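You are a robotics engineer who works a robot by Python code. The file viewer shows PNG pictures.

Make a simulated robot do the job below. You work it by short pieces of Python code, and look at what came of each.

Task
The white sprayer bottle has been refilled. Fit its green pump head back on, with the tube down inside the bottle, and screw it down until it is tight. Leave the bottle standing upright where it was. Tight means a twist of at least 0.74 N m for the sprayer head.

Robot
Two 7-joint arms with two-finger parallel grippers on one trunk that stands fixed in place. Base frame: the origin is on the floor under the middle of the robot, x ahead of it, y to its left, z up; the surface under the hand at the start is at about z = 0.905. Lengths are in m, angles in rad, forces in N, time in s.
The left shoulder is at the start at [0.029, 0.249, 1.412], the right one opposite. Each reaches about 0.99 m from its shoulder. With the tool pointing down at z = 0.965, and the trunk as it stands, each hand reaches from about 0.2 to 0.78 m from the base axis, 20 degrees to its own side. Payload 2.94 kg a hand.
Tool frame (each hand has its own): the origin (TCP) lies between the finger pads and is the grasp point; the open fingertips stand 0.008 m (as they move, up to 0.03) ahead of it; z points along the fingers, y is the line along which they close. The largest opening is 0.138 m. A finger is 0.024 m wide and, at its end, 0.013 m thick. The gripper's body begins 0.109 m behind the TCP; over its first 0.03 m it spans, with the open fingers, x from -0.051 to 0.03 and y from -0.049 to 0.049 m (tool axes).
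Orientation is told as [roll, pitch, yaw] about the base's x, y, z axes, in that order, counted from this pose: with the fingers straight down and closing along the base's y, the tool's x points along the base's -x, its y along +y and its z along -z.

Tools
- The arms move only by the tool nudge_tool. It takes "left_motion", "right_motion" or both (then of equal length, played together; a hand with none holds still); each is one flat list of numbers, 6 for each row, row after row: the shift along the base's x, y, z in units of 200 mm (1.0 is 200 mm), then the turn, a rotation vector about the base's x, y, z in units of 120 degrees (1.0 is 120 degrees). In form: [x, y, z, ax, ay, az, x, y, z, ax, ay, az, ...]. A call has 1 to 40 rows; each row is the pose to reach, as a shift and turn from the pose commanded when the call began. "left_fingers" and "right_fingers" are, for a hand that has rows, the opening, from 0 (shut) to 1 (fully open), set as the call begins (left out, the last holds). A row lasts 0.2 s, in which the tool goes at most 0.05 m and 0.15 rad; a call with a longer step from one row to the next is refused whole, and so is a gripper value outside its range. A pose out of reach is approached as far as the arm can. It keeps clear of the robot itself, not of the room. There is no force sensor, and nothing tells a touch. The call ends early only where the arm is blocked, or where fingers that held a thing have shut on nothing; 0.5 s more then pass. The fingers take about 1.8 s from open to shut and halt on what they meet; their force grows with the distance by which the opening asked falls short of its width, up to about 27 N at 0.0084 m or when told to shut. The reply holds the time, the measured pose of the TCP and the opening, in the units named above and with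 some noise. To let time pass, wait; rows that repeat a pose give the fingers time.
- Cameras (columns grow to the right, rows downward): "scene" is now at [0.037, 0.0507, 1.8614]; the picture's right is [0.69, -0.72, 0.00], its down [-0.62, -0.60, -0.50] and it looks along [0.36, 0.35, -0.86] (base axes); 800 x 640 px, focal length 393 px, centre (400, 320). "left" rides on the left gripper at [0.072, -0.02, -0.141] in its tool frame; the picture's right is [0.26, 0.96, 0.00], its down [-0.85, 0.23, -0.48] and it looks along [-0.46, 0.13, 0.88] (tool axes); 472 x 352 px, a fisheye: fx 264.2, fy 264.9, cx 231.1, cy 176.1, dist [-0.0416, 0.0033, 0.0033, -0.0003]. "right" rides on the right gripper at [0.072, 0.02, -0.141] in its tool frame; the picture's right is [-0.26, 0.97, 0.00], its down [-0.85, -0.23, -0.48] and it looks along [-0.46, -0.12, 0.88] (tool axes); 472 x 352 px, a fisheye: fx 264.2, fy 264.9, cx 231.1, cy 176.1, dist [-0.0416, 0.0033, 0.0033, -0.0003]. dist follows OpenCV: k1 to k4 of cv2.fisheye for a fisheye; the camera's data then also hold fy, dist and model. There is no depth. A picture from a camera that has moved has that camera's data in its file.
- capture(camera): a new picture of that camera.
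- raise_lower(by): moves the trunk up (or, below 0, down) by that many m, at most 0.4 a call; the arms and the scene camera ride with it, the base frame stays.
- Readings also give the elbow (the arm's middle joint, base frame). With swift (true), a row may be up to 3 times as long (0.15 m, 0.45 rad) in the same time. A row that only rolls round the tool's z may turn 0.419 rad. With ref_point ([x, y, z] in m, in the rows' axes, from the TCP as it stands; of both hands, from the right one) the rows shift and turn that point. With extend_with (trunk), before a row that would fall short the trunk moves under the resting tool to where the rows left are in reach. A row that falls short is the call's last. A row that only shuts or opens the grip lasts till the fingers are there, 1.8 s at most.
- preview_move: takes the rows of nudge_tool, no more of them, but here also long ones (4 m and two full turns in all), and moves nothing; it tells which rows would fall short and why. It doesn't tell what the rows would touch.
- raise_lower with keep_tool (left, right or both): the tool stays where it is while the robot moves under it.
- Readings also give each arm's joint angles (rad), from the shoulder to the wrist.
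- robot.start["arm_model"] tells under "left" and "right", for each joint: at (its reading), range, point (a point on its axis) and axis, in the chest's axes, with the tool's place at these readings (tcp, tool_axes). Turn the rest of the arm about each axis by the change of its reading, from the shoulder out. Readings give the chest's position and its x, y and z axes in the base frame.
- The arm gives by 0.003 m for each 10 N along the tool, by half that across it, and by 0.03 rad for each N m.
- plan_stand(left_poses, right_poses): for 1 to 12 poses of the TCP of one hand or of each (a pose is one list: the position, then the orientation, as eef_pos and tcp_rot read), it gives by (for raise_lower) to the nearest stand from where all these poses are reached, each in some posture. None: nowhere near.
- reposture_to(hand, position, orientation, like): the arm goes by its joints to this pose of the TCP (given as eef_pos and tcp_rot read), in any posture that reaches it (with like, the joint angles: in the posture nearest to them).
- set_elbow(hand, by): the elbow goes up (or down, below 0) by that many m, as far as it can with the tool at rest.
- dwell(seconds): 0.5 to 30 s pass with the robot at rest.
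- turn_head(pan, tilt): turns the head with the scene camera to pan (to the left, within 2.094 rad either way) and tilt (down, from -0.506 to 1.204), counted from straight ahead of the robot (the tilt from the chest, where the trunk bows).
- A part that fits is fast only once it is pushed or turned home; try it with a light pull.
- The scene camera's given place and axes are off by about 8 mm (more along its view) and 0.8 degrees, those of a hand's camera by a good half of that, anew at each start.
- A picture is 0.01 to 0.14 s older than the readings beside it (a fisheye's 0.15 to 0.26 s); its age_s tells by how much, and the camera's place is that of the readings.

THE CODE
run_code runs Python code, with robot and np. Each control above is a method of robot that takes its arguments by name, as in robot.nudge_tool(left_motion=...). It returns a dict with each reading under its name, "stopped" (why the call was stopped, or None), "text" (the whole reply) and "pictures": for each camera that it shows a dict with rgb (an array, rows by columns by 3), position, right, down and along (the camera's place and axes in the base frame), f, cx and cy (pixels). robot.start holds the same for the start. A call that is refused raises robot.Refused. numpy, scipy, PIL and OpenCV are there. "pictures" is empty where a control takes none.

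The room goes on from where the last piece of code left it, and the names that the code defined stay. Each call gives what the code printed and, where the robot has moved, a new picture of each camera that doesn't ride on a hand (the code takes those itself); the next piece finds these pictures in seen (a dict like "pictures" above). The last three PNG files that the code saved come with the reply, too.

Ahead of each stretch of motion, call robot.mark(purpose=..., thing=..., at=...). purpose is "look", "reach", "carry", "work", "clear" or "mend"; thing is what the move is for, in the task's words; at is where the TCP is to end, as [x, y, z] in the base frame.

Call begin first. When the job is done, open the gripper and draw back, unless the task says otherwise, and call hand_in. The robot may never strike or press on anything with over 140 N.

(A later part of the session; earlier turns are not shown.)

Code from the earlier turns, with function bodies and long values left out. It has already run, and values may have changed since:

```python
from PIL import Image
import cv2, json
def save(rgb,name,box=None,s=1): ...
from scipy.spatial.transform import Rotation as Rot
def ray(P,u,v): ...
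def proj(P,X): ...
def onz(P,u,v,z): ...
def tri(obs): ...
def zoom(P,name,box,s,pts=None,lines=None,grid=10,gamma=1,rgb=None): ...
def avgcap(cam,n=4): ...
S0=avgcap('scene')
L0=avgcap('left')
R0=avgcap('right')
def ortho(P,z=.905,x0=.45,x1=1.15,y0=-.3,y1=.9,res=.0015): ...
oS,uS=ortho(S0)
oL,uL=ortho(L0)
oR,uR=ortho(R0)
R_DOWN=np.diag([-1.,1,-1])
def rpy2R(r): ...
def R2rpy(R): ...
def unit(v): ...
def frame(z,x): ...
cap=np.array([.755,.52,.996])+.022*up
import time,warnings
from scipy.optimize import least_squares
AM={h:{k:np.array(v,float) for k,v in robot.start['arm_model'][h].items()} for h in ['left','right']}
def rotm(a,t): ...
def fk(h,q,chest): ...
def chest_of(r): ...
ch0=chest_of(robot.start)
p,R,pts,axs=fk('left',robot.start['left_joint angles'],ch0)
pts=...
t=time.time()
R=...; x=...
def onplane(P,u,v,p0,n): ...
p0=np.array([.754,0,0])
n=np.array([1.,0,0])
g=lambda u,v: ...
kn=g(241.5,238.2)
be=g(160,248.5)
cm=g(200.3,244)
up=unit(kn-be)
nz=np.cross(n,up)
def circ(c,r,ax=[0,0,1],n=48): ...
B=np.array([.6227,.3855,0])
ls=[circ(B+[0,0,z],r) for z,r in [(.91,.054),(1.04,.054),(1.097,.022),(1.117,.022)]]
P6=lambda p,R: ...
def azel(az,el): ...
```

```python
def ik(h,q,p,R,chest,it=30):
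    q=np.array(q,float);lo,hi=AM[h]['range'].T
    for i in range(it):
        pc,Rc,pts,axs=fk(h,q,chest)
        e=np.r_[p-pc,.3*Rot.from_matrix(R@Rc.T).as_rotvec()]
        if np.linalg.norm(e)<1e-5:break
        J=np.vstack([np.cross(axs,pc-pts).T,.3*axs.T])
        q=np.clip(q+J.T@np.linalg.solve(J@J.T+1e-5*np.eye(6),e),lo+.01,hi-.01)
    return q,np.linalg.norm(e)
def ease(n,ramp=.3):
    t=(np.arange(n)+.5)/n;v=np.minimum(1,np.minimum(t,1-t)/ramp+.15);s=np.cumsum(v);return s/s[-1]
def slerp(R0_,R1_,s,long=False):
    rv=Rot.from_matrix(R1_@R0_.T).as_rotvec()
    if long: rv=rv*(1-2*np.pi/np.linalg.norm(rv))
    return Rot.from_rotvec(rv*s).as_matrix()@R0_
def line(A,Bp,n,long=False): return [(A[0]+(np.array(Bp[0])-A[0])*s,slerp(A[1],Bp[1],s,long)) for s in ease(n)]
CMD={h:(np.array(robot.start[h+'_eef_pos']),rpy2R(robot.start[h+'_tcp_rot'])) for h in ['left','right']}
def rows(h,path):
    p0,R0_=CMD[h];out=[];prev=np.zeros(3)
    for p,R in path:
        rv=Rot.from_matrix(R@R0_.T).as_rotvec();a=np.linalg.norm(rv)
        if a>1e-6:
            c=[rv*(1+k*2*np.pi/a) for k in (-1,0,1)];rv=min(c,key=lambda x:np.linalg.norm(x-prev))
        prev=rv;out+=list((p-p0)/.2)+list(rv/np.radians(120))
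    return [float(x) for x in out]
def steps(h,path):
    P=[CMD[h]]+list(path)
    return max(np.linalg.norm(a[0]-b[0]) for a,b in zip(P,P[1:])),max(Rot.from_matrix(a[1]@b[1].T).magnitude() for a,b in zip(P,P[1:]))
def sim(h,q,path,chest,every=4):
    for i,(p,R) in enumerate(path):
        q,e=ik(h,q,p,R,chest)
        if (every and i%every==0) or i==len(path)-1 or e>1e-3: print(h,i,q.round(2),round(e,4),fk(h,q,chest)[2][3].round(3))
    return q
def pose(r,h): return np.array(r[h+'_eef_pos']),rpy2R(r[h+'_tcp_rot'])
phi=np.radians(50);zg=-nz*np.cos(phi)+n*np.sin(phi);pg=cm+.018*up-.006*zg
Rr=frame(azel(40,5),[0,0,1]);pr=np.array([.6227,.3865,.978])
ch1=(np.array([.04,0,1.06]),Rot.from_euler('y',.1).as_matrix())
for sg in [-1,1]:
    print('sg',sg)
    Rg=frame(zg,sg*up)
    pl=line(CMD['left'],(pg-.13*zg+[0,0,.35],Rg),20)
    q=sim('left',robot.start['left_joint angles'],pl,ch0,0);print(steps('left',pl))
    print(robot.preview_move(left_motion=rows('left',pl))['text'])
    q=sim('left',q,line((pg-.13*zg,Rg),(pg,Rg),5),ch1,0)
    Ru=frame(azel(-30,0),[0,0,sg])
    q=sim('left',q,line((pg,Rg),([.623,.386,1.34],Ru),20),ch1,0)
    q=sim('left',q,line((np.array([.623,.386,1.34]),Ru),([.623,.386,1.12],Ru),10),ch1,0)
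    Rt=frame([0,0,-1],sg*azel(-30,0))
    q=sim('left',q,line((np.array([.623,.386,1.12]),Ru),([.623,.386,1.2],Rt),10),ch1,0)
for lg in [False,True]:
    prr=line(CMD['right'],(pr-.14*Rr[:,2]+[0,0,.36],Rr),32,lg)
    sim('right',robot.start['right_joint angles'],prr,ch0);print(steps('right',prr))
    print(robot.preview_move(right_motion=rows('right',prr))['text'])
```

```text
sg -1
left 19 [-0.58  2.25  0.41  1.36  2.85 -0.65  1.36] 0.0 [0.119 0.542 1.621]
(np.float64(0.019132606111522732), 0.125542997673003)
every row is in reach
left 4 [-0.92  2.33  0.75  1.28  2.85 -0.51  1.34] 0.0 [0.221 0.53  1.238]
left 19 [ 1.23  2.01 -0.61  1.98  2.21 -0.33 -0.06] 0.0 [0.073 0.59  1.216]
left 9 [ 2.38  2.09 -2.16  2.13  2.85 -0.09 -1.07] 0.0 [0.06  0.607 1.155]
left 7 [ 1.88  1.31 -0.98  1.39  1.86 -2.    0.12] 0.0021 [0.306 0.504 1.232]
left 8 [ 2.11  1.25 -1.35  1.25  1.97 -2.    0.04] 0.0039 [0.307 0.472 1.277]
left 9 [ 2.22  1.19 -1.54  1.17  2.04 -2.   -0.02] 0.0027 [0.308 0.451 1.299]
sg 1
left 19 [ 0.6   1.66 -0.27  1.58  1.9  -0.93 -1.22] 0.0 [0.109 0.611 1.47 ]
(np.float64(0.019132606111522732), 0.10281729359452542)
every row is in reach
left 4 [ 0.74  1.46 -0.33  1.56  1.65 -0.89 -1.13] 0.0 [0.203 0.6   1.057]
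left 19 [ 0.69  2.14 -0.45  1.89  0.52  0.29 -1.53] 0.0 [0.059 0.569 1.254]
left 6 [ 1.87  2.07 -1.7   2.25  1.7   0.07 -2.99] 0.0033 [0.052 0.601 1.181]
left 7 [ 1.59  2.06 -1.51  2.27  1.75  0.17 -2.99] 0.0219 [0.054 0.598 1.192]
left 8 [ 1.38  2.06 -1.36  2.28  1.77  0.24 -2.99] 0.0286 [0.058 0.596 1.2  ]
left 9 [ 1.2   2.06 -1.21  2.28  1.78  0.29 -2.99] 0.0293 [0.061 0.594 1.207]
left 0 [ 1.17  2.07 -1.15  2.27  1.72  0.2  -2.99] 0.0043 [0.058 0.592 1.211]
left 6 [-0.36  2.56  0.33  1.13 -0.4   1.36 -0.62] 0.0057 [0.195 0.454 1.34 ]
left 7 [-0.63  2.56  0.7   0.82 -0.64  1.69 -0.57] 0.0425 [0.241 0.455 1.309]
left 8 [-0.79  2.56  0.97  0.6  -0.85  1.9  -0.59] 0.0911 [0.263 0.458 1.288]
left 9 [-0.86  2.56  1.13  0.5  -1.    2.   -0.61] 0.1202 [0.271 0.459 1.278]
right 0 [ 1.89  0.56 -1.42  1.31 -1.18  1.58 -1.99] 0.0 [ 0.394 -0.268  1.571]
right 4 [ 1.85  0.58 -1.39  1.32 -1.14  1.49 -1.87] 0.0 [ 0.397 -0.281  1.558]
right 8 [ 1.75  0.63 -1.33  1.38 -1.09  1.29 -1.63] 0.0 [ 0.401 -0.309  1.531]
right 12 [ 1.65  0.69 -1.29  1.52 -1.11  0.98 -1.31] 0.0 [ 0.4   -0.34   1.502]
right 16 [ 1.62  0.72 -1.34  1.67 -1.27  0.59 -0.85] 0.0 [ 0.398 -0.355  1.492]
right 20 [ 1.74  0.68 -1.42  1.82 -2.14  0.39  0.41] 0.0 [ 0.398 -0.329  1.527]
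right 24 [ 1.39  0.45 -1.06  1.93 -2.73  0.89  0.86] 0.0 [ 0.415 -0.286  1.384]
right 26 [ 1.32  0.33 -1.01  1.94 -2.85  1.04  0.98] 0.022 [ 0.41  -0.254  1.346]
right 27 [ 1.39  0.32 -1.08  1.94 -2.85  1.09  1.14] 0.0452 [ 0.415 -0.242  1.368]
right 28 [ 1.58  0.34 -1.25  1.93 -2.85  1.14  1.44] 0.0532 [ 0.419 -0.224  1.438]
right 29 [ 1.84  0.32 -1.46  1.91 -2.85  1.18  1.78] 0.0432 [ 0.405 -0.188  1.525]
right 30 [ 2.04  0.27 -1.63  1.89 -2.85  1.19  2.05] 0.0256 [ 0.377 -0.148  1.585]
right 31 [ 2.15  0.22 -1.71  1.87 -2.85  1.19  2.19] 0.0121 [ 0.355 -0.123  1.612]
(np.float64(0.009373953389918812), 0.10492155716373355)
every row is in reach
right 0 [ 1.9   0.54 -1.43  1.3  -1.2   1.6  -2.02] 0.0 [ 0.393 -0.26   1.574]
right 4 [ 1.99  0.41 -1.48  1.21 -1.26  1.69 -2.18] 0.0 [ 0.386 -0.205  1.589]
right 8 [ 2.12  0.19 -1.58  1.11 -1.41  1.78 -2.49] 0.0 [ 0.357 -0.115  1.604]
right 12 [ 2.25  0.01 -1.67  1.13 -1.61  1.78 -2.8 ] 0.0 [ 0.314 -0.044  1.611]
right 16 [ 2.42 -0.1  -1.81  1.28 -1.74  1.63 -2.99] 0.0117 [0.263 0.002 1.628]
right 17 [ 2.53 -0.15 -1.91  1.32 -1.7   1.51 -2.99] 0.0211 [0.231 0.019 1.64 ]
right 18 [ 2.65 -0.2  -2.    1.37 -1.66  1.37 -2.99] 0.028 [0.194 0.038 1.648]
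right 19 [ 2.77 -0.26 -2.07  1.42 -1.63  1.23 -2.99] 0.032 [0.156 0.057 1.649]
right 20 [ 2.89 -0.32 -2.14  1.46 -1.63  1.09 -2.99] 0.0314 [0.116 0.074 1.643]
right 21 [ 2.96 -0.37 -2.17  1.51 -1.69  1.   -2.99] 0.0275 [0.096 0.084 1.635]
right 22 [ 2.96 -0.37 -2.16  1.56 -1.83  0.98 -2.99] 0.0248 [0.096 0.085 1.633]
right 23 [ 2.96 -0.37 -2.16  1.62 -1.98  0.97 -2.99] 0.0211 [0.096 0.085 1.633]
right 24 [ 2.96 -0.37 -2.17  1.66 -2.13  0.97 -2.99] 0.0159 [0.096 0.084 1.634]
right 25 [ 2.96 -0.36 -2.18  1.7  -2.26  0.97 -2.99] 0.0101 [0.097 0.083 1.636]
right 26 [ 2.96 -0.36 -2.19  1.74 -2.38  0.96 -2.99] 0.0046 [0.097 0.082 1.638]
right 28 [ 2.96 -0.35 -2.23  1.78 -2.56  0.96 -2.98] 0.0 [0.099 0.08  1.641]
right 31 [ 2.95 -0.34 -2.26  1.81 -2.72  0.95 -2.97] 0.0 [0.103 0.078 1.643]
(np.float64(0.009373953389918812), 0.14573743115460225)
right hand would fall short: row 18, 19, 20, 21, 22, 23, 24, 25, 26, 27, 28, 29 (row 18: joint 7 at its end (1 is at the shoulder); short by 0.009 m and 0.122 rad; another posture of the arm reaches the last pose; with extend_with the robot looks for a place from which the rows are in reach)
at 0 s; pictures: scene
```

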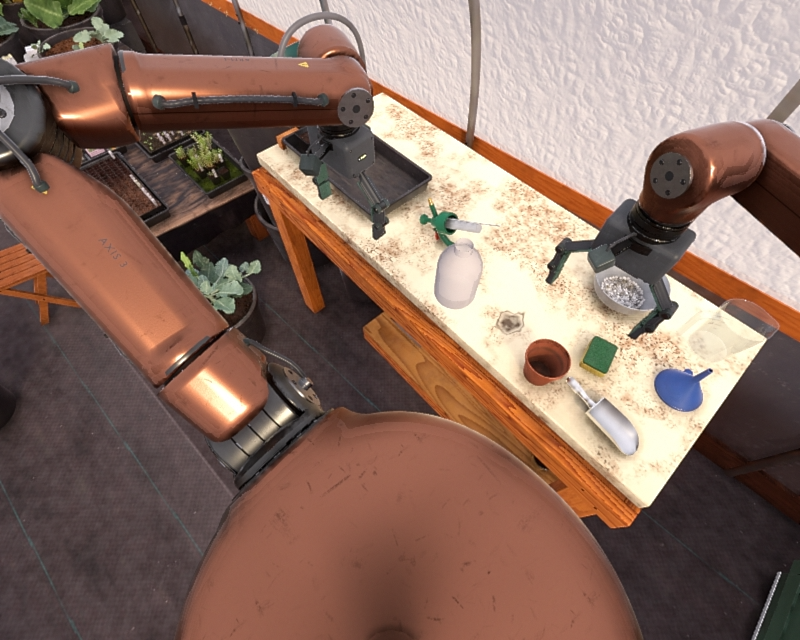

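```python
def ik_elbow(h,q,p,R,chest,ez):
    lo,hi=AM[h]['range'].T
    def f(q):
        pc,Rc,pts,_=fk(h,q,chest)
        return np.r_[p-pc,.3*Rot.from_matrix(R@Rc.T).as_rotvec(),.05*(pts[3,2]-ez)]
    s=least_squares(f,np.clip(q,lo+.02,hi-.02),bounds=(lo,hi));return s.x,np.linalg.norm(s.fun[:6])
BY=.24
ch1=(ch0[0]-[0,0,BY],ch0[1])
qr0=np.array(robot.start['right_joint angles']);ql0=np.array(robot.start['left_joint angles'])
preR=pr-.14*Rr[:,2]+[0,0,.07]
for ez in [1.05,1.12,1.2]:
    q,e=ik_elbow('right',[1.5,.35,-1.1,1.5,.2,-1.1,-1.9],pr,Rr,ch1,ez);print('grasp',q.round(2),e,fk('right',q,ch1)[2][3:6].round(3).tolist())
qpre,e=ik_elbow('right',[1.5,.35,-1.1,1.5,.2,-1.1,-1.9],preR,Rr,ch1,1.2);print(qpre,e,preR)
for s in np.linspace(0,1,7):
    p,R,pts,_=fk('right',qr0+(qpre-qr0)*s,ch0);print(p,R[:,2],pts[5])
for sg in [-1,1]:
    Rg=frame(zg,sg*up);q=ql0
    for nm,p,R,ez in [('pre',pg-.14*zg,Rg,1.2),('g',pg,Rg,1.15),('up',np.array([.623,.386,1.34]),frame(azel(5,0),[0,0,sg]),1.25),('dn',np.array([.623,.386,1.12]),frame(azel(5,0),[0,0,sg]),1.2),('top',np.array([.623,.386,1.2]),frame([0,0,-1],sg*azel(5,0)),1.4),('top',np.array([.623,.386,1.13]),frame([0,0,-1],sg*azel(5,0)),1.4)]:
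        q,e=ik_elbow('left',q,p,R,ch1,ez);print(sg,nm,q.round(2),round(e,4),fk('left',q,ch1)[2][3].round(3))
```

```text
grasp [ 1.3  -0.05 -1.54  1.12 -0.45 -0.78 -1.23] 2.3812786272809417e-09 [[0.371, -0.121, 1.05], [0.412, -0.021, 1.009], [0.427, 0.222, 1.0]]
grasp [ 1.52 -0.03 -1.82  1.14 -0.31 -0.85 -0.93] 1.005707419922927e-10 [[0.387, -0.106, 1.12], [0.428, -0.013, 1.066], [0.427, 0.222, 1.0]]
grasp [ 1.8  -0.09 -2.15  1.18 -0.14 -0.9  -0.56] 1.3698313414099135e-12 [[0.374, -0.064, 1.2], [0.421, 0.018, 1.133], [0.427, 0.222, 1.0]]
[ 1.6568  0.2436 -1.7898  1.8522 -0.1823 -1.243  -1.0515] 4.4594869941443505e-09 [0.5159 0.2969 1.0602]
[0.5067 0.061  1.3335] [ 0.0007  0.0016 -1.    ] [0.5065 0.0606 1.5904]
[0.4686 0.1841 1.3029] [-0.0551  0.3862 -0.9208] [0.4828 0.0848 1.5395]
[0.4321 0.2839 1.309 ] [-0.0911  0.7011 -0.7072] [0.4555 0.1038 1.4907]
[0.4212 0.3488 1.3321] [-0.0159  0.8993 -0.437 ] [0.4252 0.1178 1.4443]
[0.4422 0.3732 1.3466] [ 0.194   0.9581 -0.2109] [0.3923 0.1271 1.4008]
[0.4818 0.3552 1.3353] [ 0.4853  0.869  -0.0965] [0.3571 0.132  1.3601]
[0.5159 0.2969 1.3002] [ 0.7632  0.6404 -0.0872] [0.3198 0.1324 1.3226]
-1 pre [ 0.31  1.63 -0.2   1.66  1.88 -0.73  1.87] 0.0 [0.089 0.618 1.2  ]
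-1 g [ 0.78  1.36 -0.7   1.43  1.71 -0.65  1.89] 0.0 [0.194 0.587 1.15 ]
-1 up [ 0.87  1.68 -0.61  2.28  0.3  -0.96  1.51] 0.0 [0.123 0.605 1.25 ]
-1 dn [ 0.73  1.61 -1.11  2.22 -0.46 -0.99  2.05] 0.0 [0.13 0.61 1.2 ]
-1 top [ 2.1   1.17 -1.81  1.28  2.12 -1.69  0.55] 0.0 [0.276 0.455 1.4  ]
-1 top [ 2.12  1.18 -2.01  1.41  2.17 -1.48  0.55] 0.0 [0.273 0.459 1.4  ]
1 pre [ 0.32  1.63 -0.2   1.66  1.88 -0.73 -1.27] 0.0 [0.089 0.618 1.2  ]
1 g [ 0.78  1.36 -0.7   1.43  1.71 -0.65 -1.26] 0.0 [0.195 0.587 1.15 ]
1 up [ 0.87  1.68 -0.61  2.28  0.3  -0.96 -1.63] 0.0 [0.123 0.605 1.25 ]
1 dn [ 0.73  1.61 -1.11  2.22 -0.46 -0.99 -1.09] 0.0 [0.13 0.61 1.2 ]
1 top [ 2.1   1.17 -1.81  1.28  2.12 -1.69 -2.59] 0.0 [0.276 0.455 1.4  ]
1 top [ 2.12  1.18 -2.01  1.41  2.17 -1.48 -2.59] 0.0 [0.273 0.459 1.4  ]
at 0 s; pictures: none, as the robot has not moved
```

```python
LAST=robot.start
def show(r,hs=('left','right')):
    for h in hs:
        p,R=pose(r,h);print(h,p,'err',(p-CMD[h][0]),Rot.from_matrix(R@CMD[h][1].T).as_rotvec(),'open',r[h+'_opening'],'q',r[h+'_joint angles'],'elb',r[h+'_elbow'])
    print('t',r['time_s'],'stopped',r['stopped'],'chest',r['chest position'],r['chest axes'][0])
def go(left=None,right=None,lf=None,rf=None,quiet=False,**kw):
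    global LAST
    a=dict(kw)
    if left: a['left_motion']=rows('left',left)
    if right: a['right_motion']=rows('right',right)
    if lf is not None:a['left_fingers']=lf
    if rf is not None:a['right_fingers']=rf
    r=robot.nudge_tool(**a);LAST=r
    for h,P in (('left',left),('right',right)):
        if P: CMD[h]=(np.array(P[-1][0]),P[-1][1])
    if r['stopped']: print('STOPPED',r['text'])
    if not quiet: show(r)
    return r
Rg=frame(zg,up)
robot.mark(purpose='reach',thing='green pump head',at=[float(x) for x in pg])
r=go(left=line(CMD['left'],(pg-.12*zg+[0,0,BY],Rg),15),lf=.8)
print(r['text']);print(r['pictures'].keys())
robot.mark(purpose='reach',thing='white sprayer bottle',at=[float(x) for x in pr])
r=robot.reposture_to(hand='right',position=[float(x) for x in preR+[0,0,BY]],orientation=[float(x) for x in R2rpy(Rr)],like=[float(x) for x in qpre])
CMD['right']=(preR+[0,0,BY],Rr);LAST=r;show(r)
```

```text
left [0.6572 0.5743 1.2998] err [-0.0003  0.0029 -0.0008] [-0.0019 -0.0021 -0.0012] open 0.1099 q [0.433, 1.609, -0.335, 1.637, 1.874, -0.698, -1.279] elb [0.104, 0.6137, 1.4367]
right [0.5063 0.0633 1.3332] err [-0.0001  0.0006  0.0002] [0. 0. 0.] open 0.1381 q [1.895, 0.557, -1.428, 1.311, -1.189, 1.587, -2.007] elb [0.3939, -0.2645, 1.5698]
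t 3.6 stopped None chest [0.0025, -0.0001, 1.4109] [1.0, 0.0, -0.0059]
time_s: 3.6
left_eef_pos: [0.6572, 0.5743, 1.2998]
left_tcp_rot: [0.875, -0.468, -1.573]
left_opening: 0.1099
left_joint angles: [0.433, 1.609, -0.335, 1.637, 1.874, -0.698, -1.279]
left_elbow: [0.104, 0.6137, 1.4367]
right_eef_pos: [0.5063, 0.0633, 1.3332]
right_tcp_rot: [0.003, -0.001, 0.0]
right_opening: 0.1381
right_joint angles: [1.895, 0.557, -1.428, 1.311, -1.189, 1.587, -2.007]
right_elbow: [0.3939, -0.2645, 1.5698]
left joints allow a turn about the tool's z of: [1.745, -4.363]
trunk travel left (down, up): [-0.581, 0.153]
chest position: [0.0025, -0.0001, 1.4109]
chest axes: [[1.0, 0.0, -0.0059], [0.0, 1.0, -0.0004], [0.0059, 0.0004, 1.0]]
head pan, tilt: [0.766, 1.044]
dict_keys([])
left [0.657  0.5741 1.2998] err [-0.0005  0.0027 -0.0008] [-0.0019 -0.0021 -0.0012] open 0.1099 q [0.429, 1.611, -0.337, 1.639, 1.871, -0.695, -1.276] elb [0.1058, 0.6144, 1.4408]
right [0.5155 0.2966 1.3   ] err [-0.0004 -0.0003 -0.0002] [-0.0017 -0.0021 -0.0004] open 0.1381 q [1.628, 0.246, -1.77, 1.852, -0.192, -1.243, -1.086] elb [0.4131, -0.189, 1.4306]
t 8.1 stopped None chest [0.0017, 0.0003, 1.4112] [1.0, 0.0, -0.0059]
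at 8 s; pictures: scene
```

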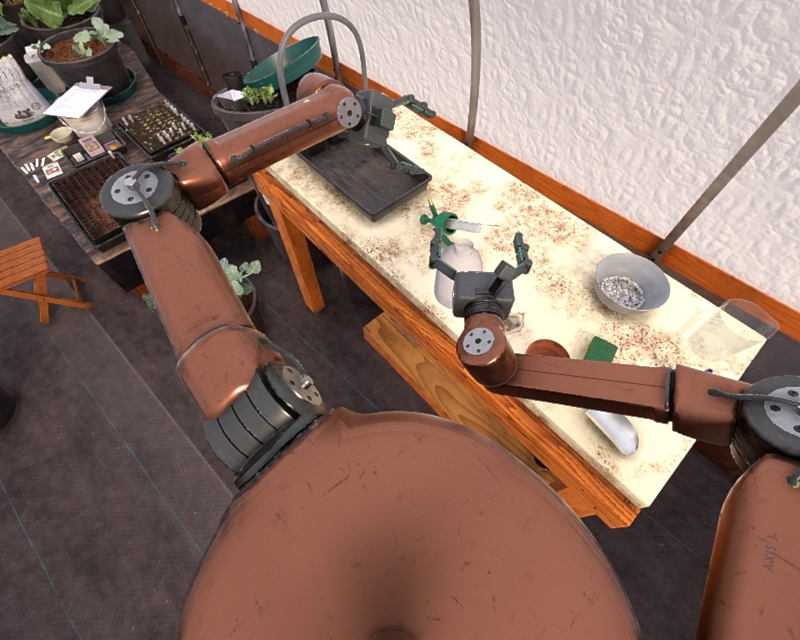

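```python
S1=avgcap('scene');L1=avgcap('left');R1=avgcap('right')
robot.mark(purpose='reach',thing='green pump head',at=[float(x) for x in pg])
r=robot.raise_lower(by=-BY);LAST=r
for h in CMD: CMD[h]=(CMD[h][0]-[0,0,BY],CMD[h][1])
show(r)
S2=avgcap('scene');L2=avgcap('left');R2=avgcap('right')
save(np.hstack([L1['rgb'],R1['rgb']]),'a.png',s=1.5)
zoom(L2,'l.png',(0,0,472,352),2.6,grid=20);zoom(R2,'r.png',(0,0,472,352),2.6,grid=20)
```

```text
left [0.6562 0.5718 1.0619] err [-0.0013  0.0004  0.0013] [-0.0059 -0.0012  0.0004] open 0.1099 q [0.195, 1.405, 0.197, 1.735, 1.623, -0.937, -1.185] elb [0.1121, 0.6177, 1.1164]
right [0.5162 0.298  1.0597] err [ 0.0003  0.0011 -0.0005] [-0.0019 -0.001   0.0006] open 0.1381 q [1.452, 0.225, -1.566, 1.904, -0.274, -1.295, -1.403] elb [0.4376, -0.1995, 1.0922]
t 11.8 stopped None chest [0.033, 0.0014, 1.1707] [0.9958, 0.0, -0.091]
at 12 s; pictures: scene, a.png, l.png, r.png
```

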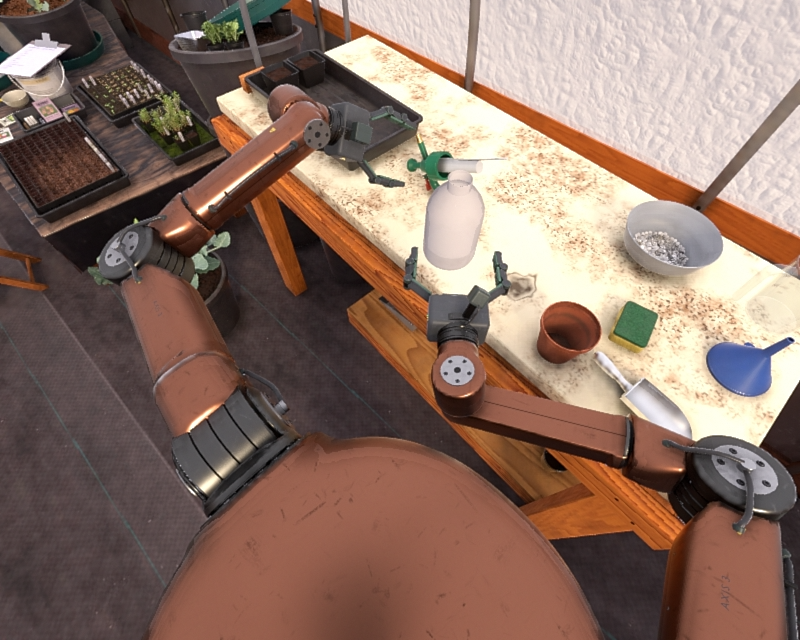

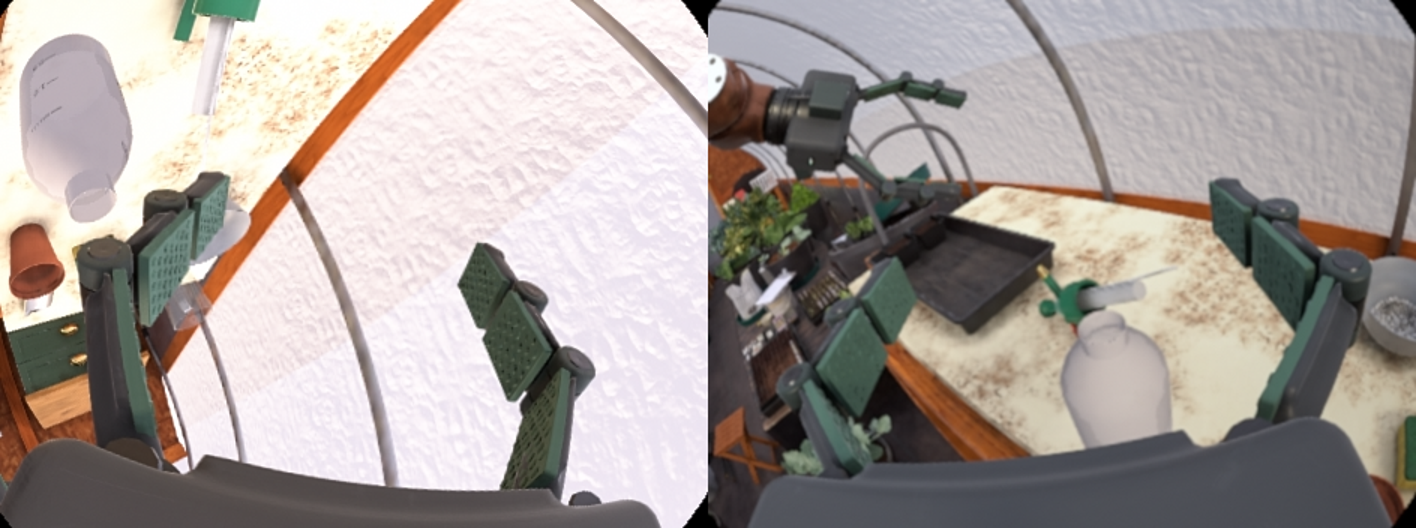

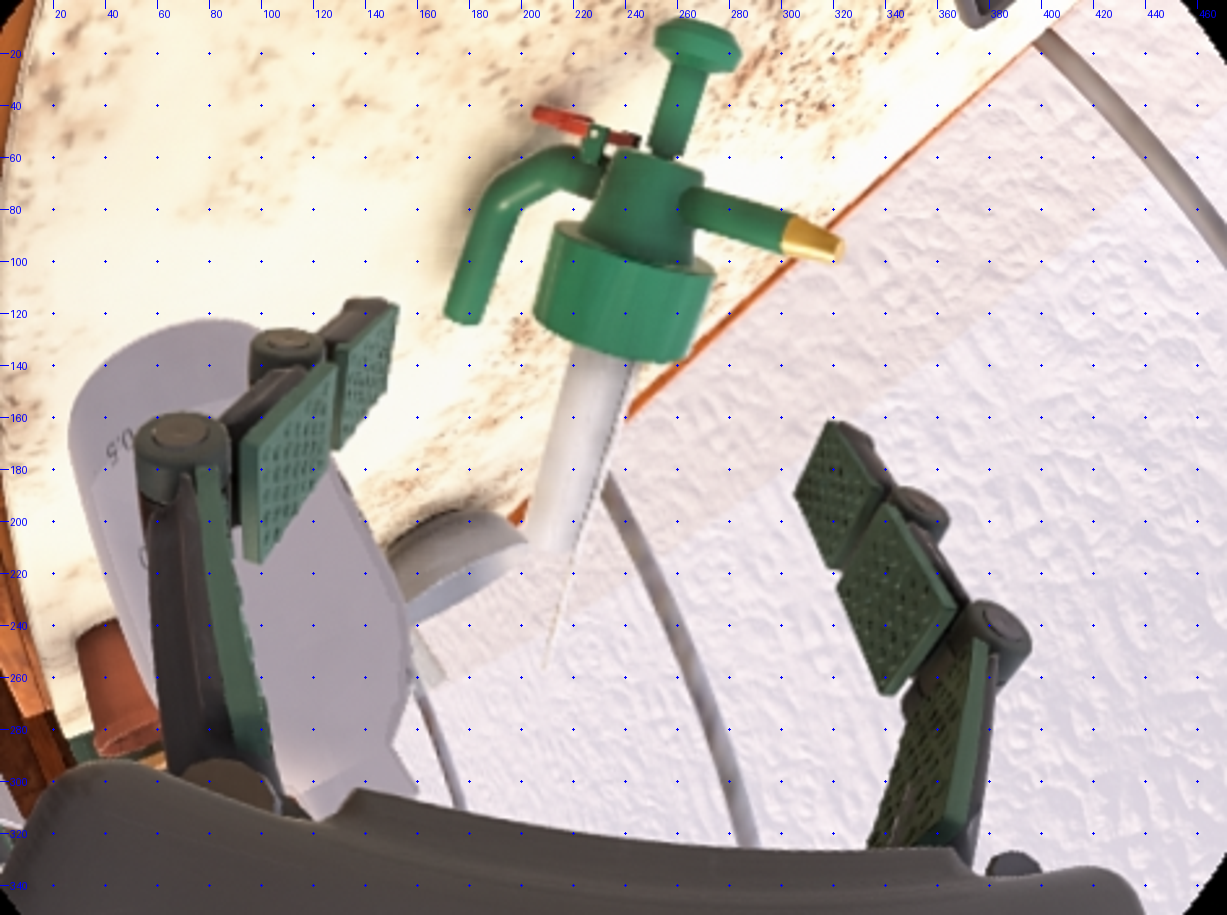

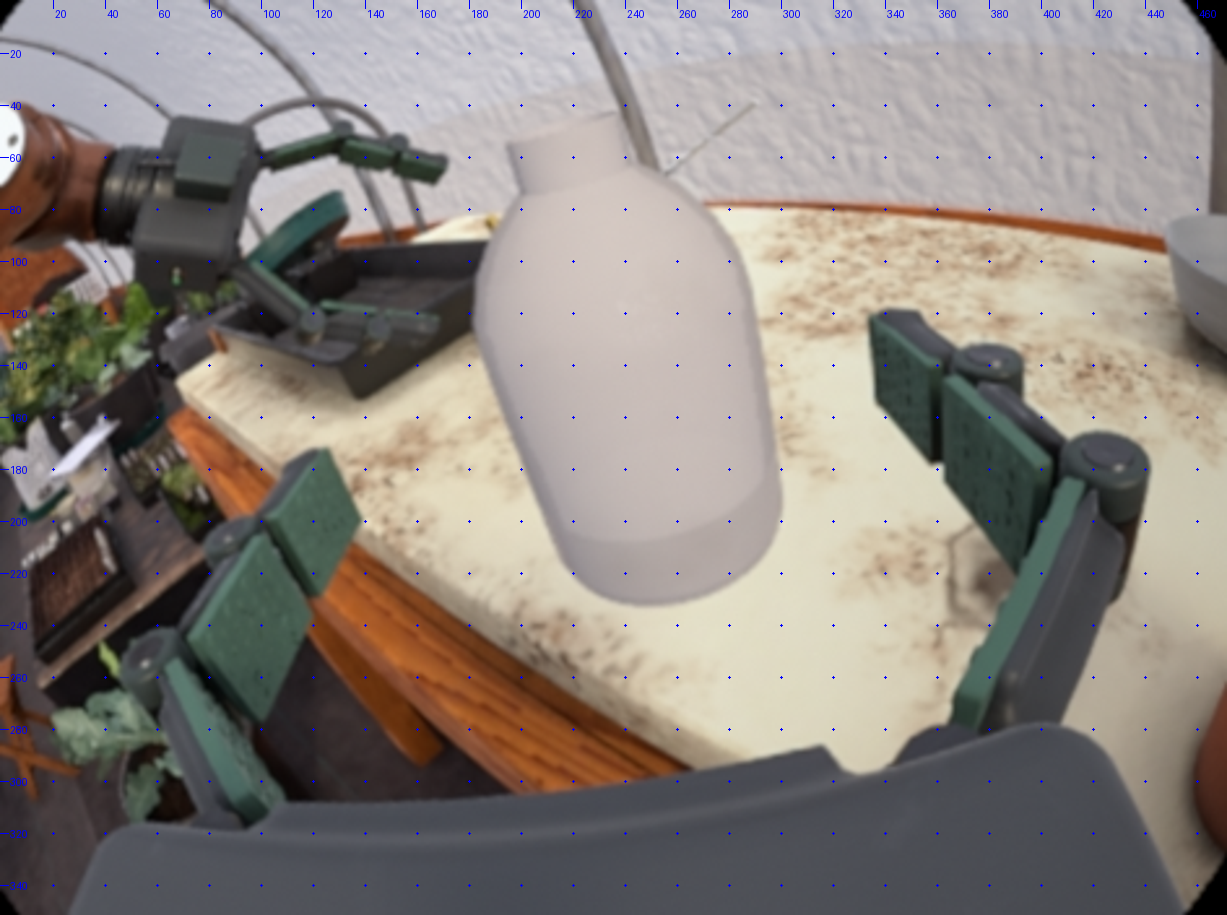

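```python
zoom(L2,'l.png',(160,0,340,270),4.5,grid=10,gamma=1.3)
zoom(S2,'s.png',(395,125,515,275),8,gamma=1.5)
zoom(R1,'r.png',(205,165,325,300),8,gamma=1.2)
```

```text
at 12 s; pictures: l.png, s.png, r.png
```

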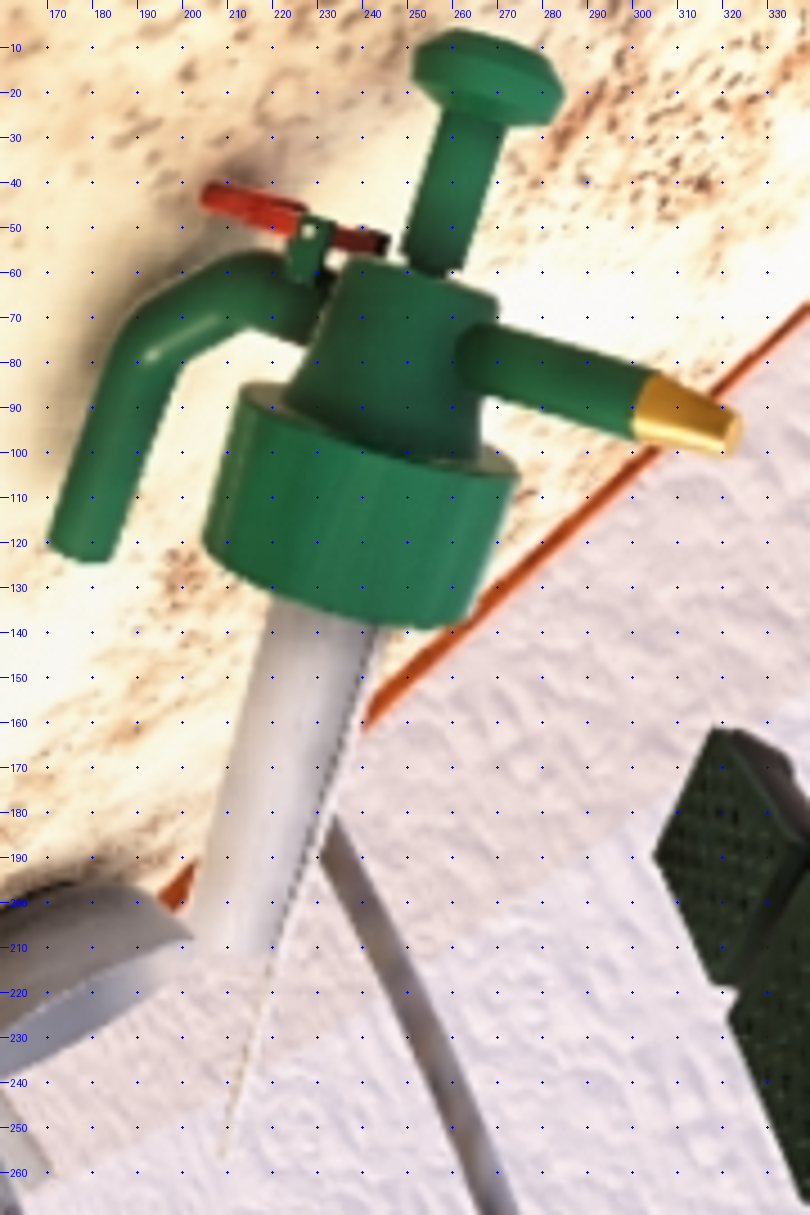

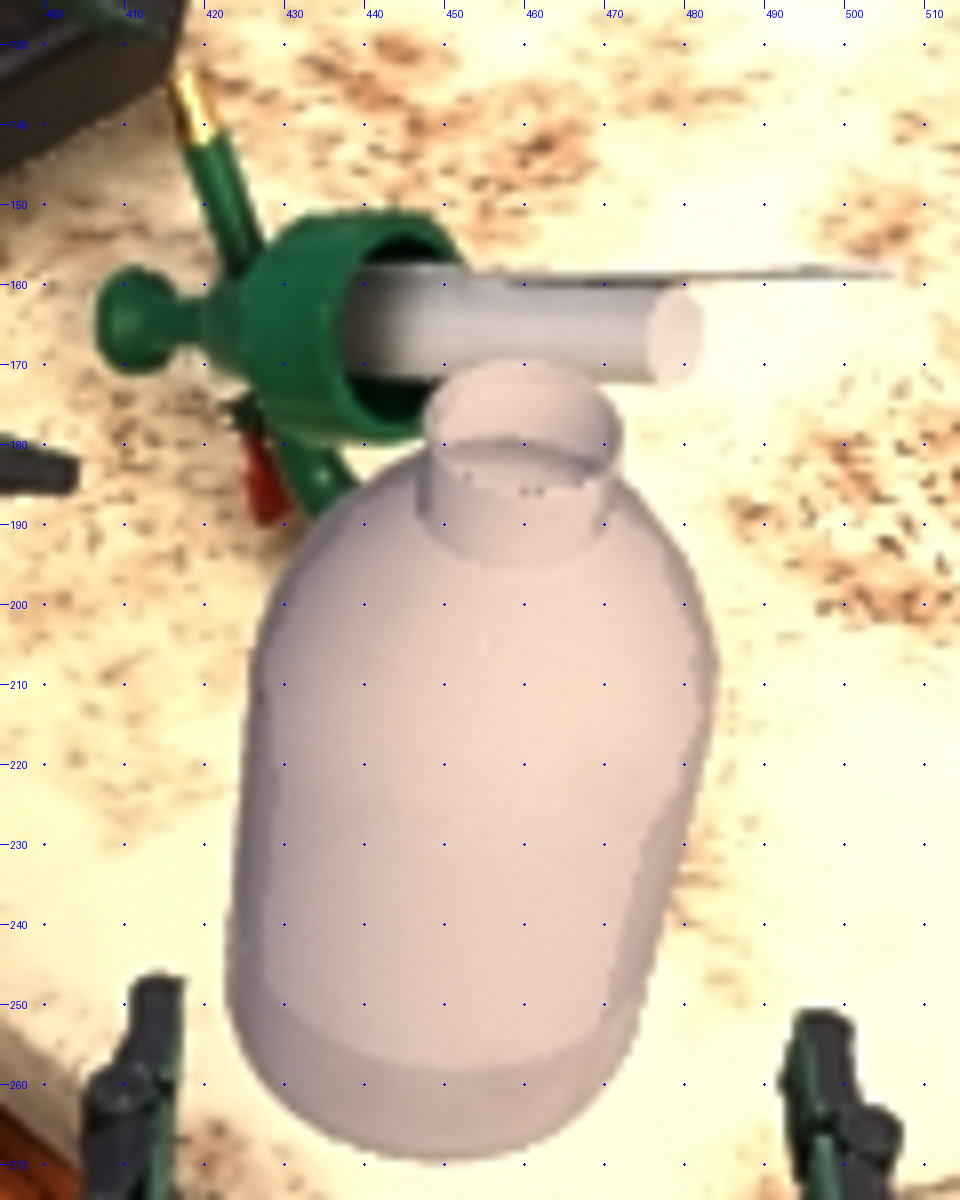

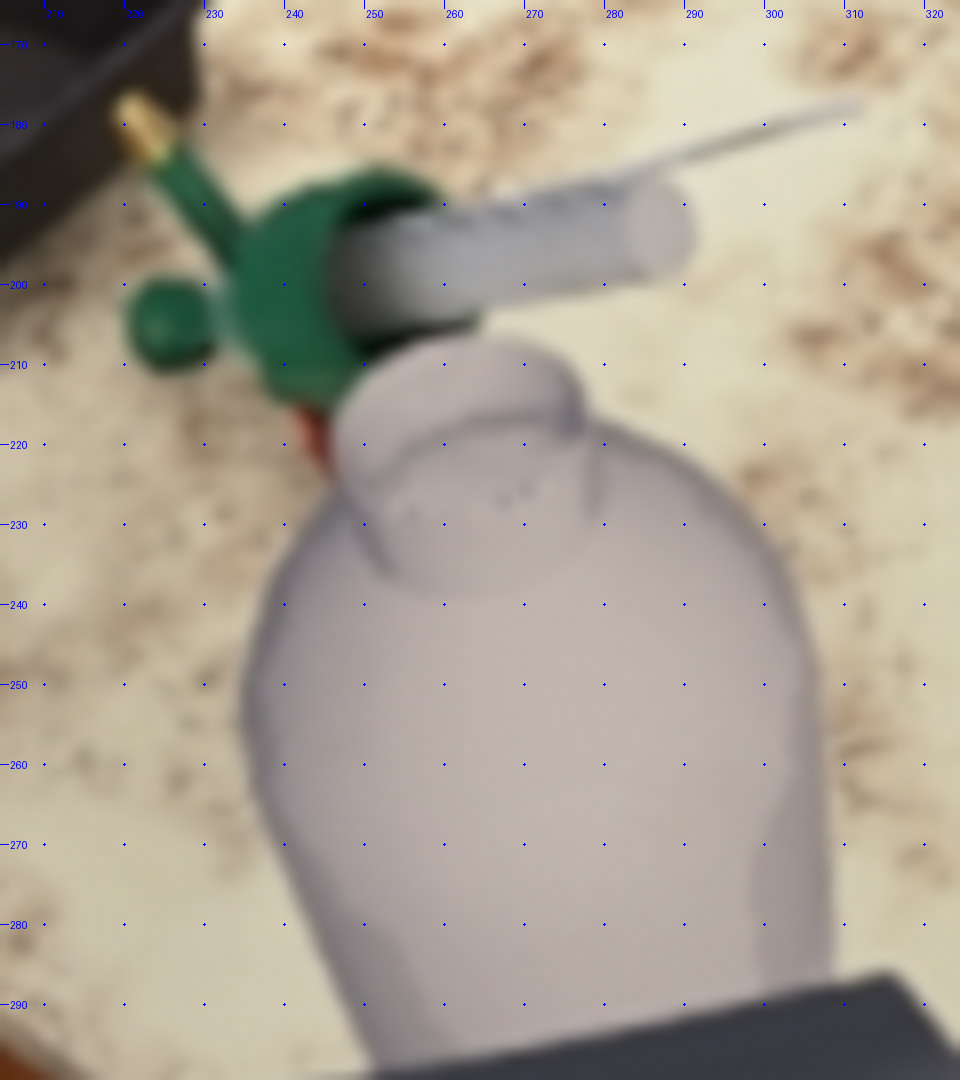

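```python
zoom(L1,'l.png',(0,0,180,160),6,grid=10,gamma=2)
zoom(R2,'r.png',(170,30,310,240),5,gamma=1.3)
```

```text
at 12 s; pictures: l.png, r.png
```

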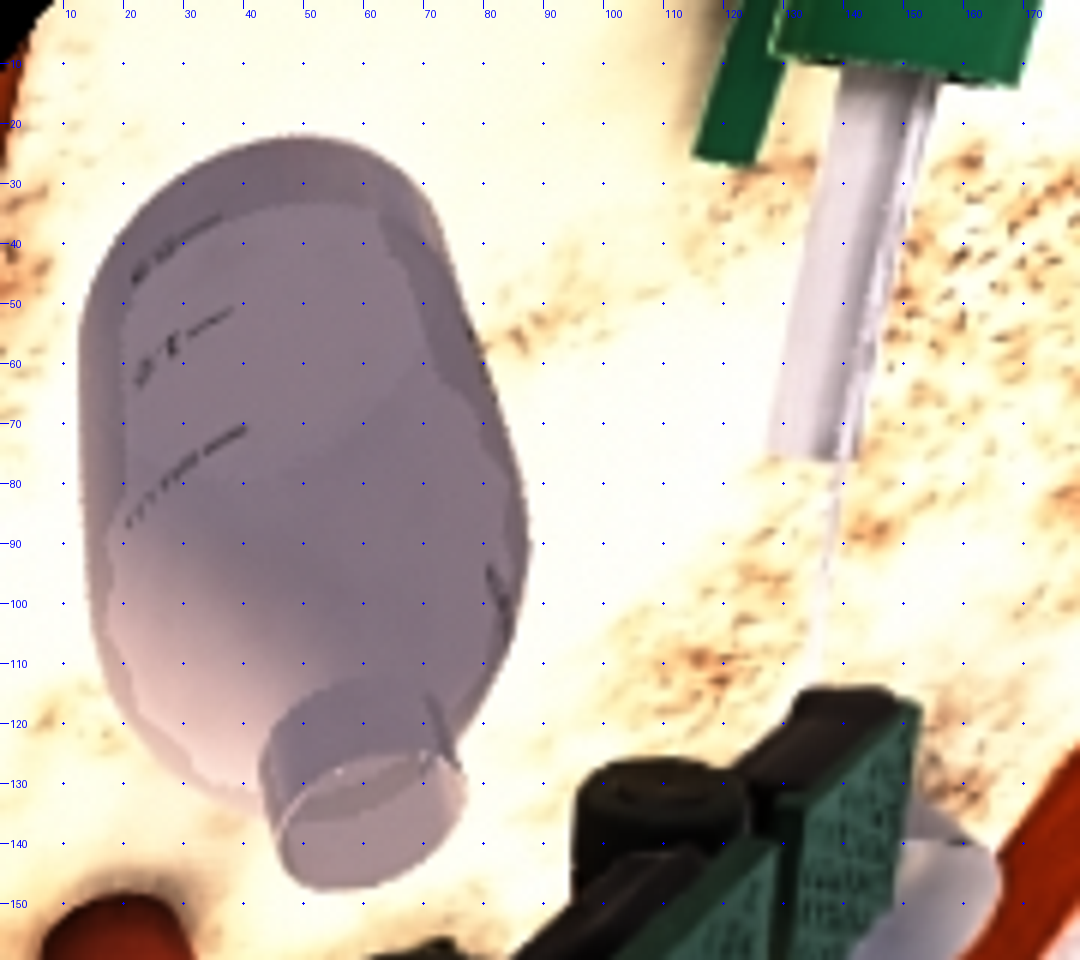

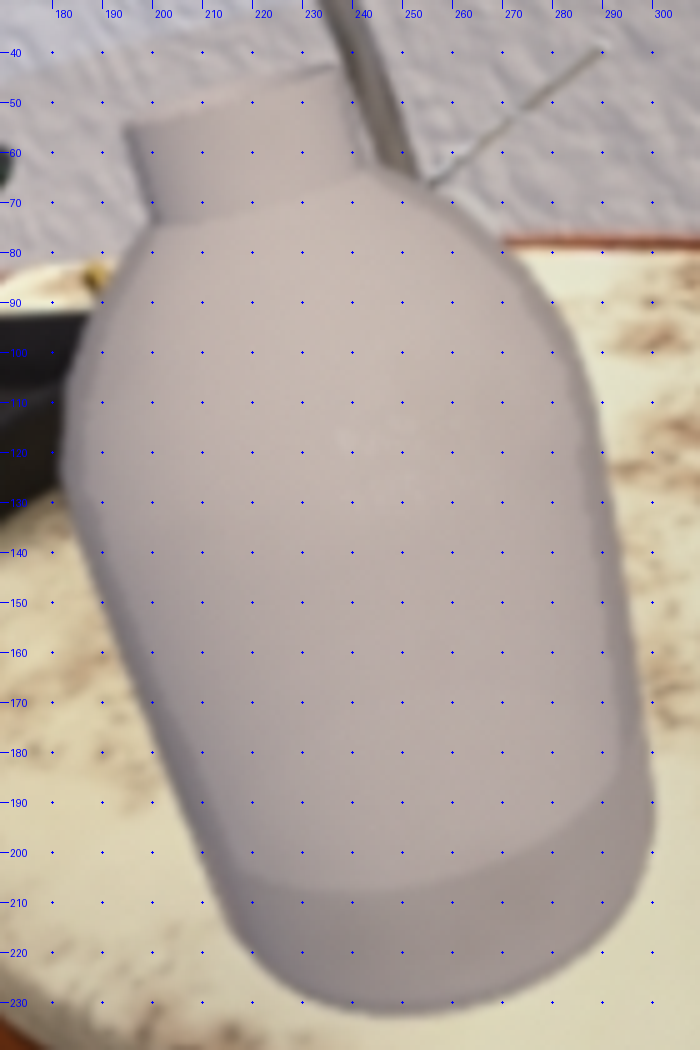

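```python
zoom(L2,'t1.png',(50,105,170,225),6,gamma=.7);zoom(L2,'t2.png',(290,150,410,270),6,gamma=.7)
zoom(R2,'t3.png',(35,160,155,280),6,gamma=.7);zoom(R2,'t4.png',(325,105,445,225),6,gamma=.7)
import os
def cat(names,out):
    ims=[np.array(Image.open(x)) for x in names];H=max(i.shape[0] for i in ims)
    Image.fromarray(np.hstack([np.pad(i,((0,H-i.shape[0]),(0,0),(0,0))) for i in ims])).save(out)
    for x in names: os.remove(x)
cat(['t1.png','t2.png'],'l.png');cat(['t3.png','t4.png'],'r.png')
```

```text
at 12 s; pictures: l.png, r.png
```

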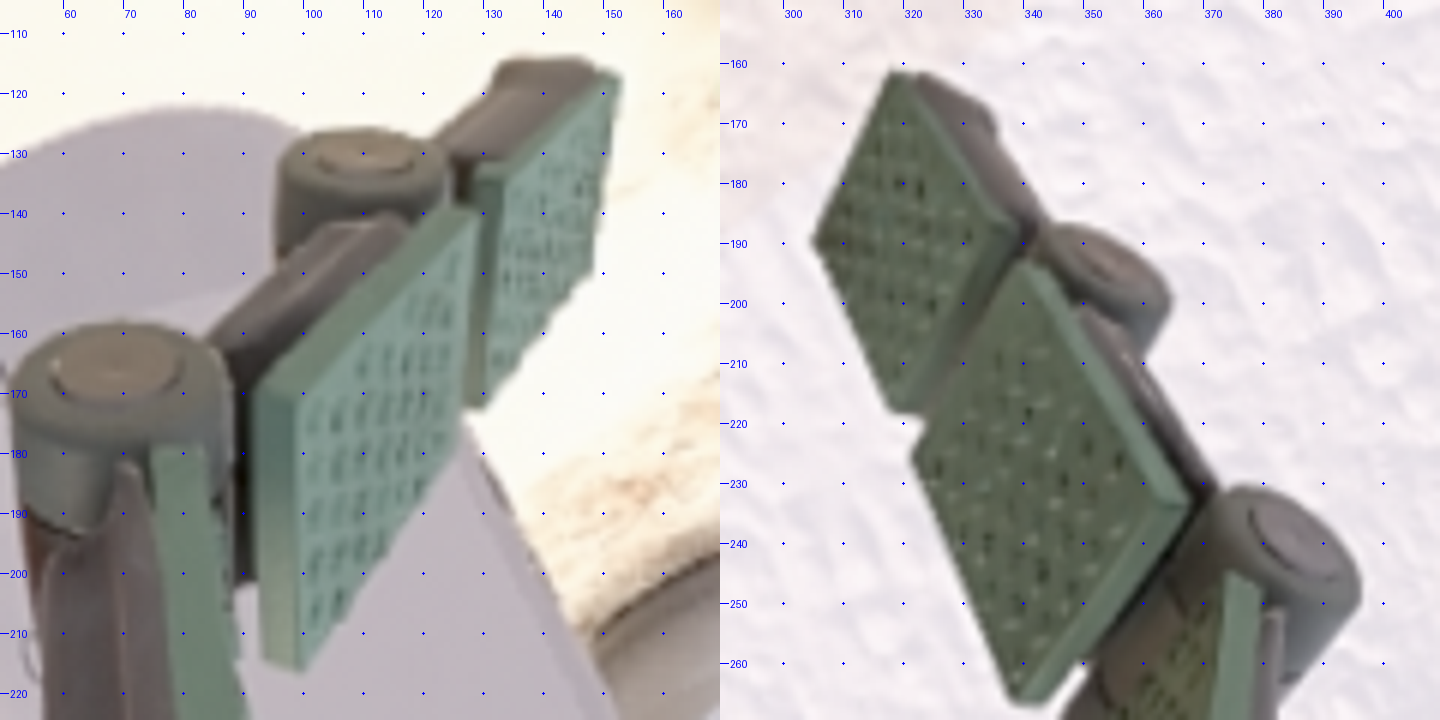

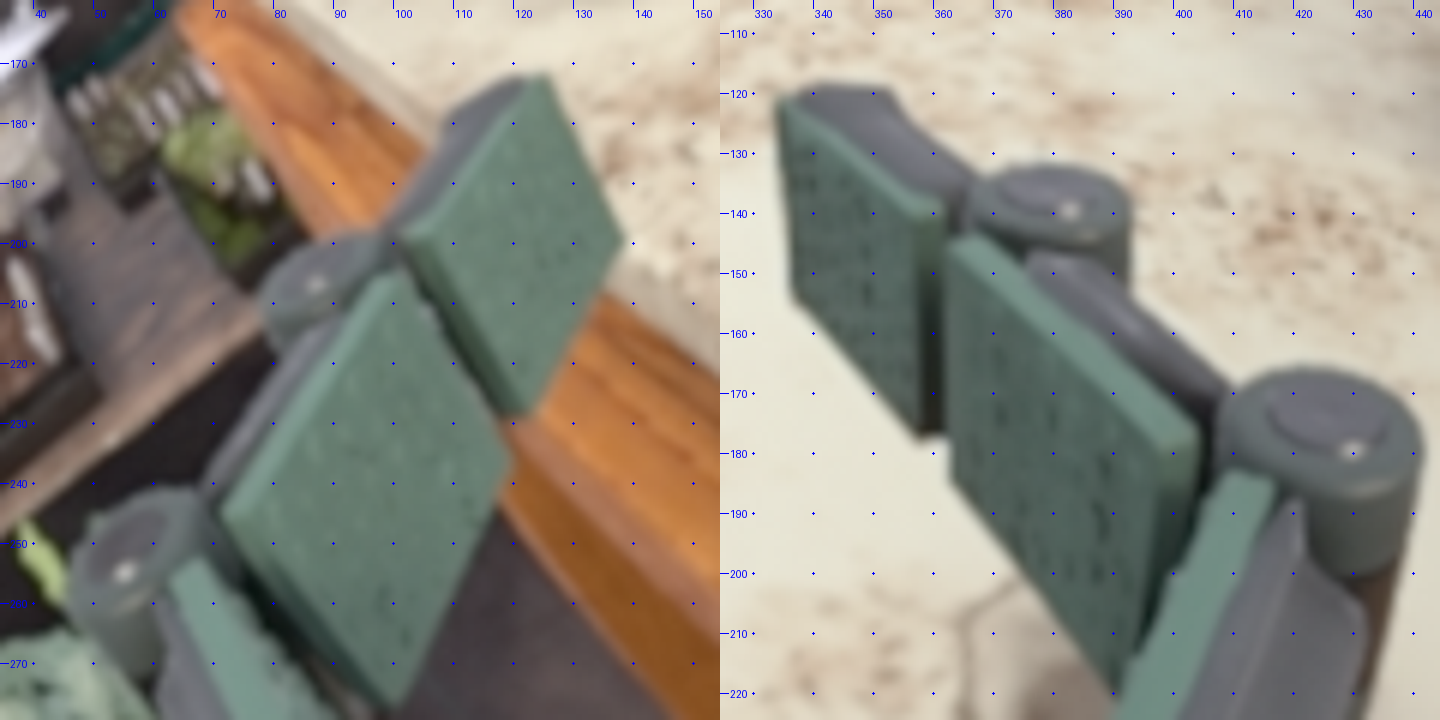

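```python
V=dict(S0=S0,S2=S2,L0=L0,L1=L1,L2=L2,R0=R0,R1=R1,R2=R2)
def corr(P,d):
    M=np.stack([P['right'],P['down'],P['along']],1);Q=dict(P)
    Q['position']=P['position']+M@d[:3];M2=M@Rot.from_rotvec(d[3:]).as_matrix()
    Q['right'],Q['down'],Q['along']=M2.T;return Q
FE={'knob':dict(S0=(423.5,218.7),L0=(241.5,238.2),R0=(446,139.2),L2=(268,16.8),S2=(411.6,164.5),R1=(225.8,205)),
'noz':dict(S0=(429,198.3),L0=(236.6,262.6),R0=(462.7,154.5),L2=(321.8,95.3),S2=(417.2,134.2),R1=(220.3,177.5)),
'nozbase':dict(S0=(430.8,203.4),L0=(233,257.8),L2=(305,90.2),S2=(419.8,141),R1=(224.3,183.2)),
'barrel':dict(S0=(478.5,227.3),L0=(160,248.5),L1=(134.8,76),S2=(478.8,166.3),R1=(287,192.8),L2=(210.7,207.5)),
'tube':dict(S0=(499,225.7),L0=(129,258),L2=(209.3,257),S2=(506,158.5),R1=(312,178),R2=(289,39.7)),
'handle':dict(L0=(178.5,221.3),R0=(399.5,149),L1=(120,26.2),L2=(177.3,121.3)),
'mouth':dict(S0=(463.8,244.5),L0=(136.3,220.7),R0=(424.5,132.2),S2=(459.9,177.6),R1=(261.8,217.8),L1=(61.3,136.3),R2=(215.3,49.2)),
}
# table texture matches
from scipy.ndimage import gaussian_filter as gf
def hp(o): g=o[...,2]/np.maximum(gf(o[...,2],8),1);return gf(g,1.3).astype(np.float32)
OR={k:ortho(P) for k,P in V.items() if k!='L2'};HP={k:hp(o[0]) for k,o in OR.items()}
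def istab(o): return ((o[...,0]>150)&(o[...,0]>o[...,2]+3)&(o[...,1]>o[...,2])).mean()>.95
TF=[];w=22;m=14
for i in range(40,427,32):
  for j in range(40,760,32):
    if not istab(OR['S2'][0][i-w:i+w+1,j-w:j+w+1]):continue
    T=HP['S2'][i-w:i+w+1,j-w:j+w+1];f={'S2':tuple(OR['S2'][1][i,j])}
    for k in HP:
        if k=='S2' or not istab(OR[k][0][i-w:i+w+1,j-w:j+w+1]):continue
        c=cv2.matchTemplate(HP[k][i-w-m:i+w+m+1,j-w-m:j+w+m+1],T,cv2.TM_CCOEFF_NORMED);a,b=np.unravel_index(c.argmax(),c.shape)
        if c.max()<.8 or min(a,b)==0 or max(a,b)==2*m:continue
        sp=lambda l,c0,r_:(l-r_)/(2*(l-2*c0+r_))
        di=a-m+sp(*c[a-1:a+2,b]);dj=b-m+sp(*c[a,b-1:b+2])
        f[k]=tuple(proj(V[k],[1.15-(i+di)*.0015,.9-(j+dj)*.0015,.905])[0])
    if len(f)>=3:TF.append(f)
print(len(TF),{k:sum(k in f for f in TF) for k in V})
def intool(P,T):
    Q=dict(P);Q['position']=T[1].T@(P['position']-T[0])
    for k in ['right','down','along']:Q[k]=T[1].T@P[k]
    return Q
rc=robot.capture(camera='left');CT={'L':intool(rc['pictures']['left'],pose(rc,'left'))}
rc=robot.capture(camera='right');CT['R']=intool(rc['pictures']['right'],pose(rc,'right'))
print(CT['L']['position'],CT['R']['position'])
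PAD={'L':(.1099,[((153,117),(317.7,161.2),1,0),((148.3,149.7),(304.5,189.7),-1,0),((130.3,172.8),(317.5,218),-1,1),((99.5,216.7),(337.8,266.5),-1,2),((98.7,171),(361.5,233.3),1,2)]),
'R':(.1381,[((125.8,171.7),(333.7,121),1,0),((138.7,199.5),(336.6,154),-1,0),((122.8,229),(357.3,178),-1,1),((100.5,278),None,-1,2),((76,245.5),(398,178.5),1,2)])}
names=list(FE);allf=[FE[k] for k in names]+TF
def resid(x):
    d={'S':x[0:6],'L':x[6:12],'R':x[12:18]};zt=x[18];pz={'L':x[19:24],'R':x[24:29]}
    X=x[29:29+3*len(names)].reshape(-1,3);Y=x[29+3*len(names):].reshape(-1,2);XX=np.vstack([X,np.c_[Y,np.full(len(Y),zt)]])
    out=[]
    for k,P in V.items():
        idx=[i for i,f in enumerate(allf) if k in f]
        out.append(((proj(corr(P,d[k[0]]),XX[idx])-np.array([allf[i][k] for i in idx]))/.5).ravel())
    for c in 'LR':
        Q=corr(CT[c],d[c]);op,ls=PAD[c]
        for a,b,sx,iz in ls:
            for uv,sy in ((a,-1),(b,1)):
                if uv: out.append((proj(Q,[sx*(.012+pz[c][3]),sy*(op/2+pz[c][4]),pz[c][iz]])[0]-uv)/.6)
        out.append(pz[c][3:]/.0007)
    out+= [d['S']/[.006,.006,.01,.01,.01,.01],d['L']/[.003,.003,.005,.006,.006,.006],d['R']/[.003,.003,.005,.006,.006,.006],[(zt-.905)/.004,(pz['R'][0]-.008)/.001]]
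    return np.concatenate(out)
x0=np.r_[np.zeros(18),.905,[.015,-.01,-.04,0,0],[.008,-.015,-.045,0,0],np.concatenate([tri([(V[k],*uv) for k,uv in FE[nm].items()])[0] for nm in names]),np.concatenate([onz(S2,*f['S2'],.905)[:2] for f in TF])]
s=least_squares(resid,x0,loss='soft_l1',x_scale=.01,max_nfev=25);x=s.x
DC={'S':x[0:6],'L':x[6:12],'R':x[12:18]};print(DC,x[18:29],np.sqrt(np.mean(s.fun**2)))
PT=dict(zip(names,x[29:29+3*len(names)].reshape(-1,3)))
for k in names: print(k,PT[k],{v:(proj(corr(V[v],DC[v[0]]),PT[k])[0]-uv).round(1).tolist() for v,uv in FE[k].items()})
```

```text
86 {'S0': 70, 'S2': 86, 'L0': 64, 'L1': 17, 'L2': 0, 'R0': 45, 'R1': 1, 'R2': 2}
Traceback (most recent call last):
  File "code14", line 38, in <module>
    rc=robot.capture(camera='left');CT={'L':intool(rc['pictures']['left'],pose(rc,'left'))}
                                                                          ~~~~^^^^^^^^^^^
  File "code7", line 35, in pose
    def pose(r,h): return np.array(r[h+'_eef_pos']),rpy2R(r[h+'_tcp_rot'])
                                   ~^^^^^^^^^^^^^^
KeyError: 'left_eef_pos'
at 12 s; pictures: none, as the robot has not moved
```

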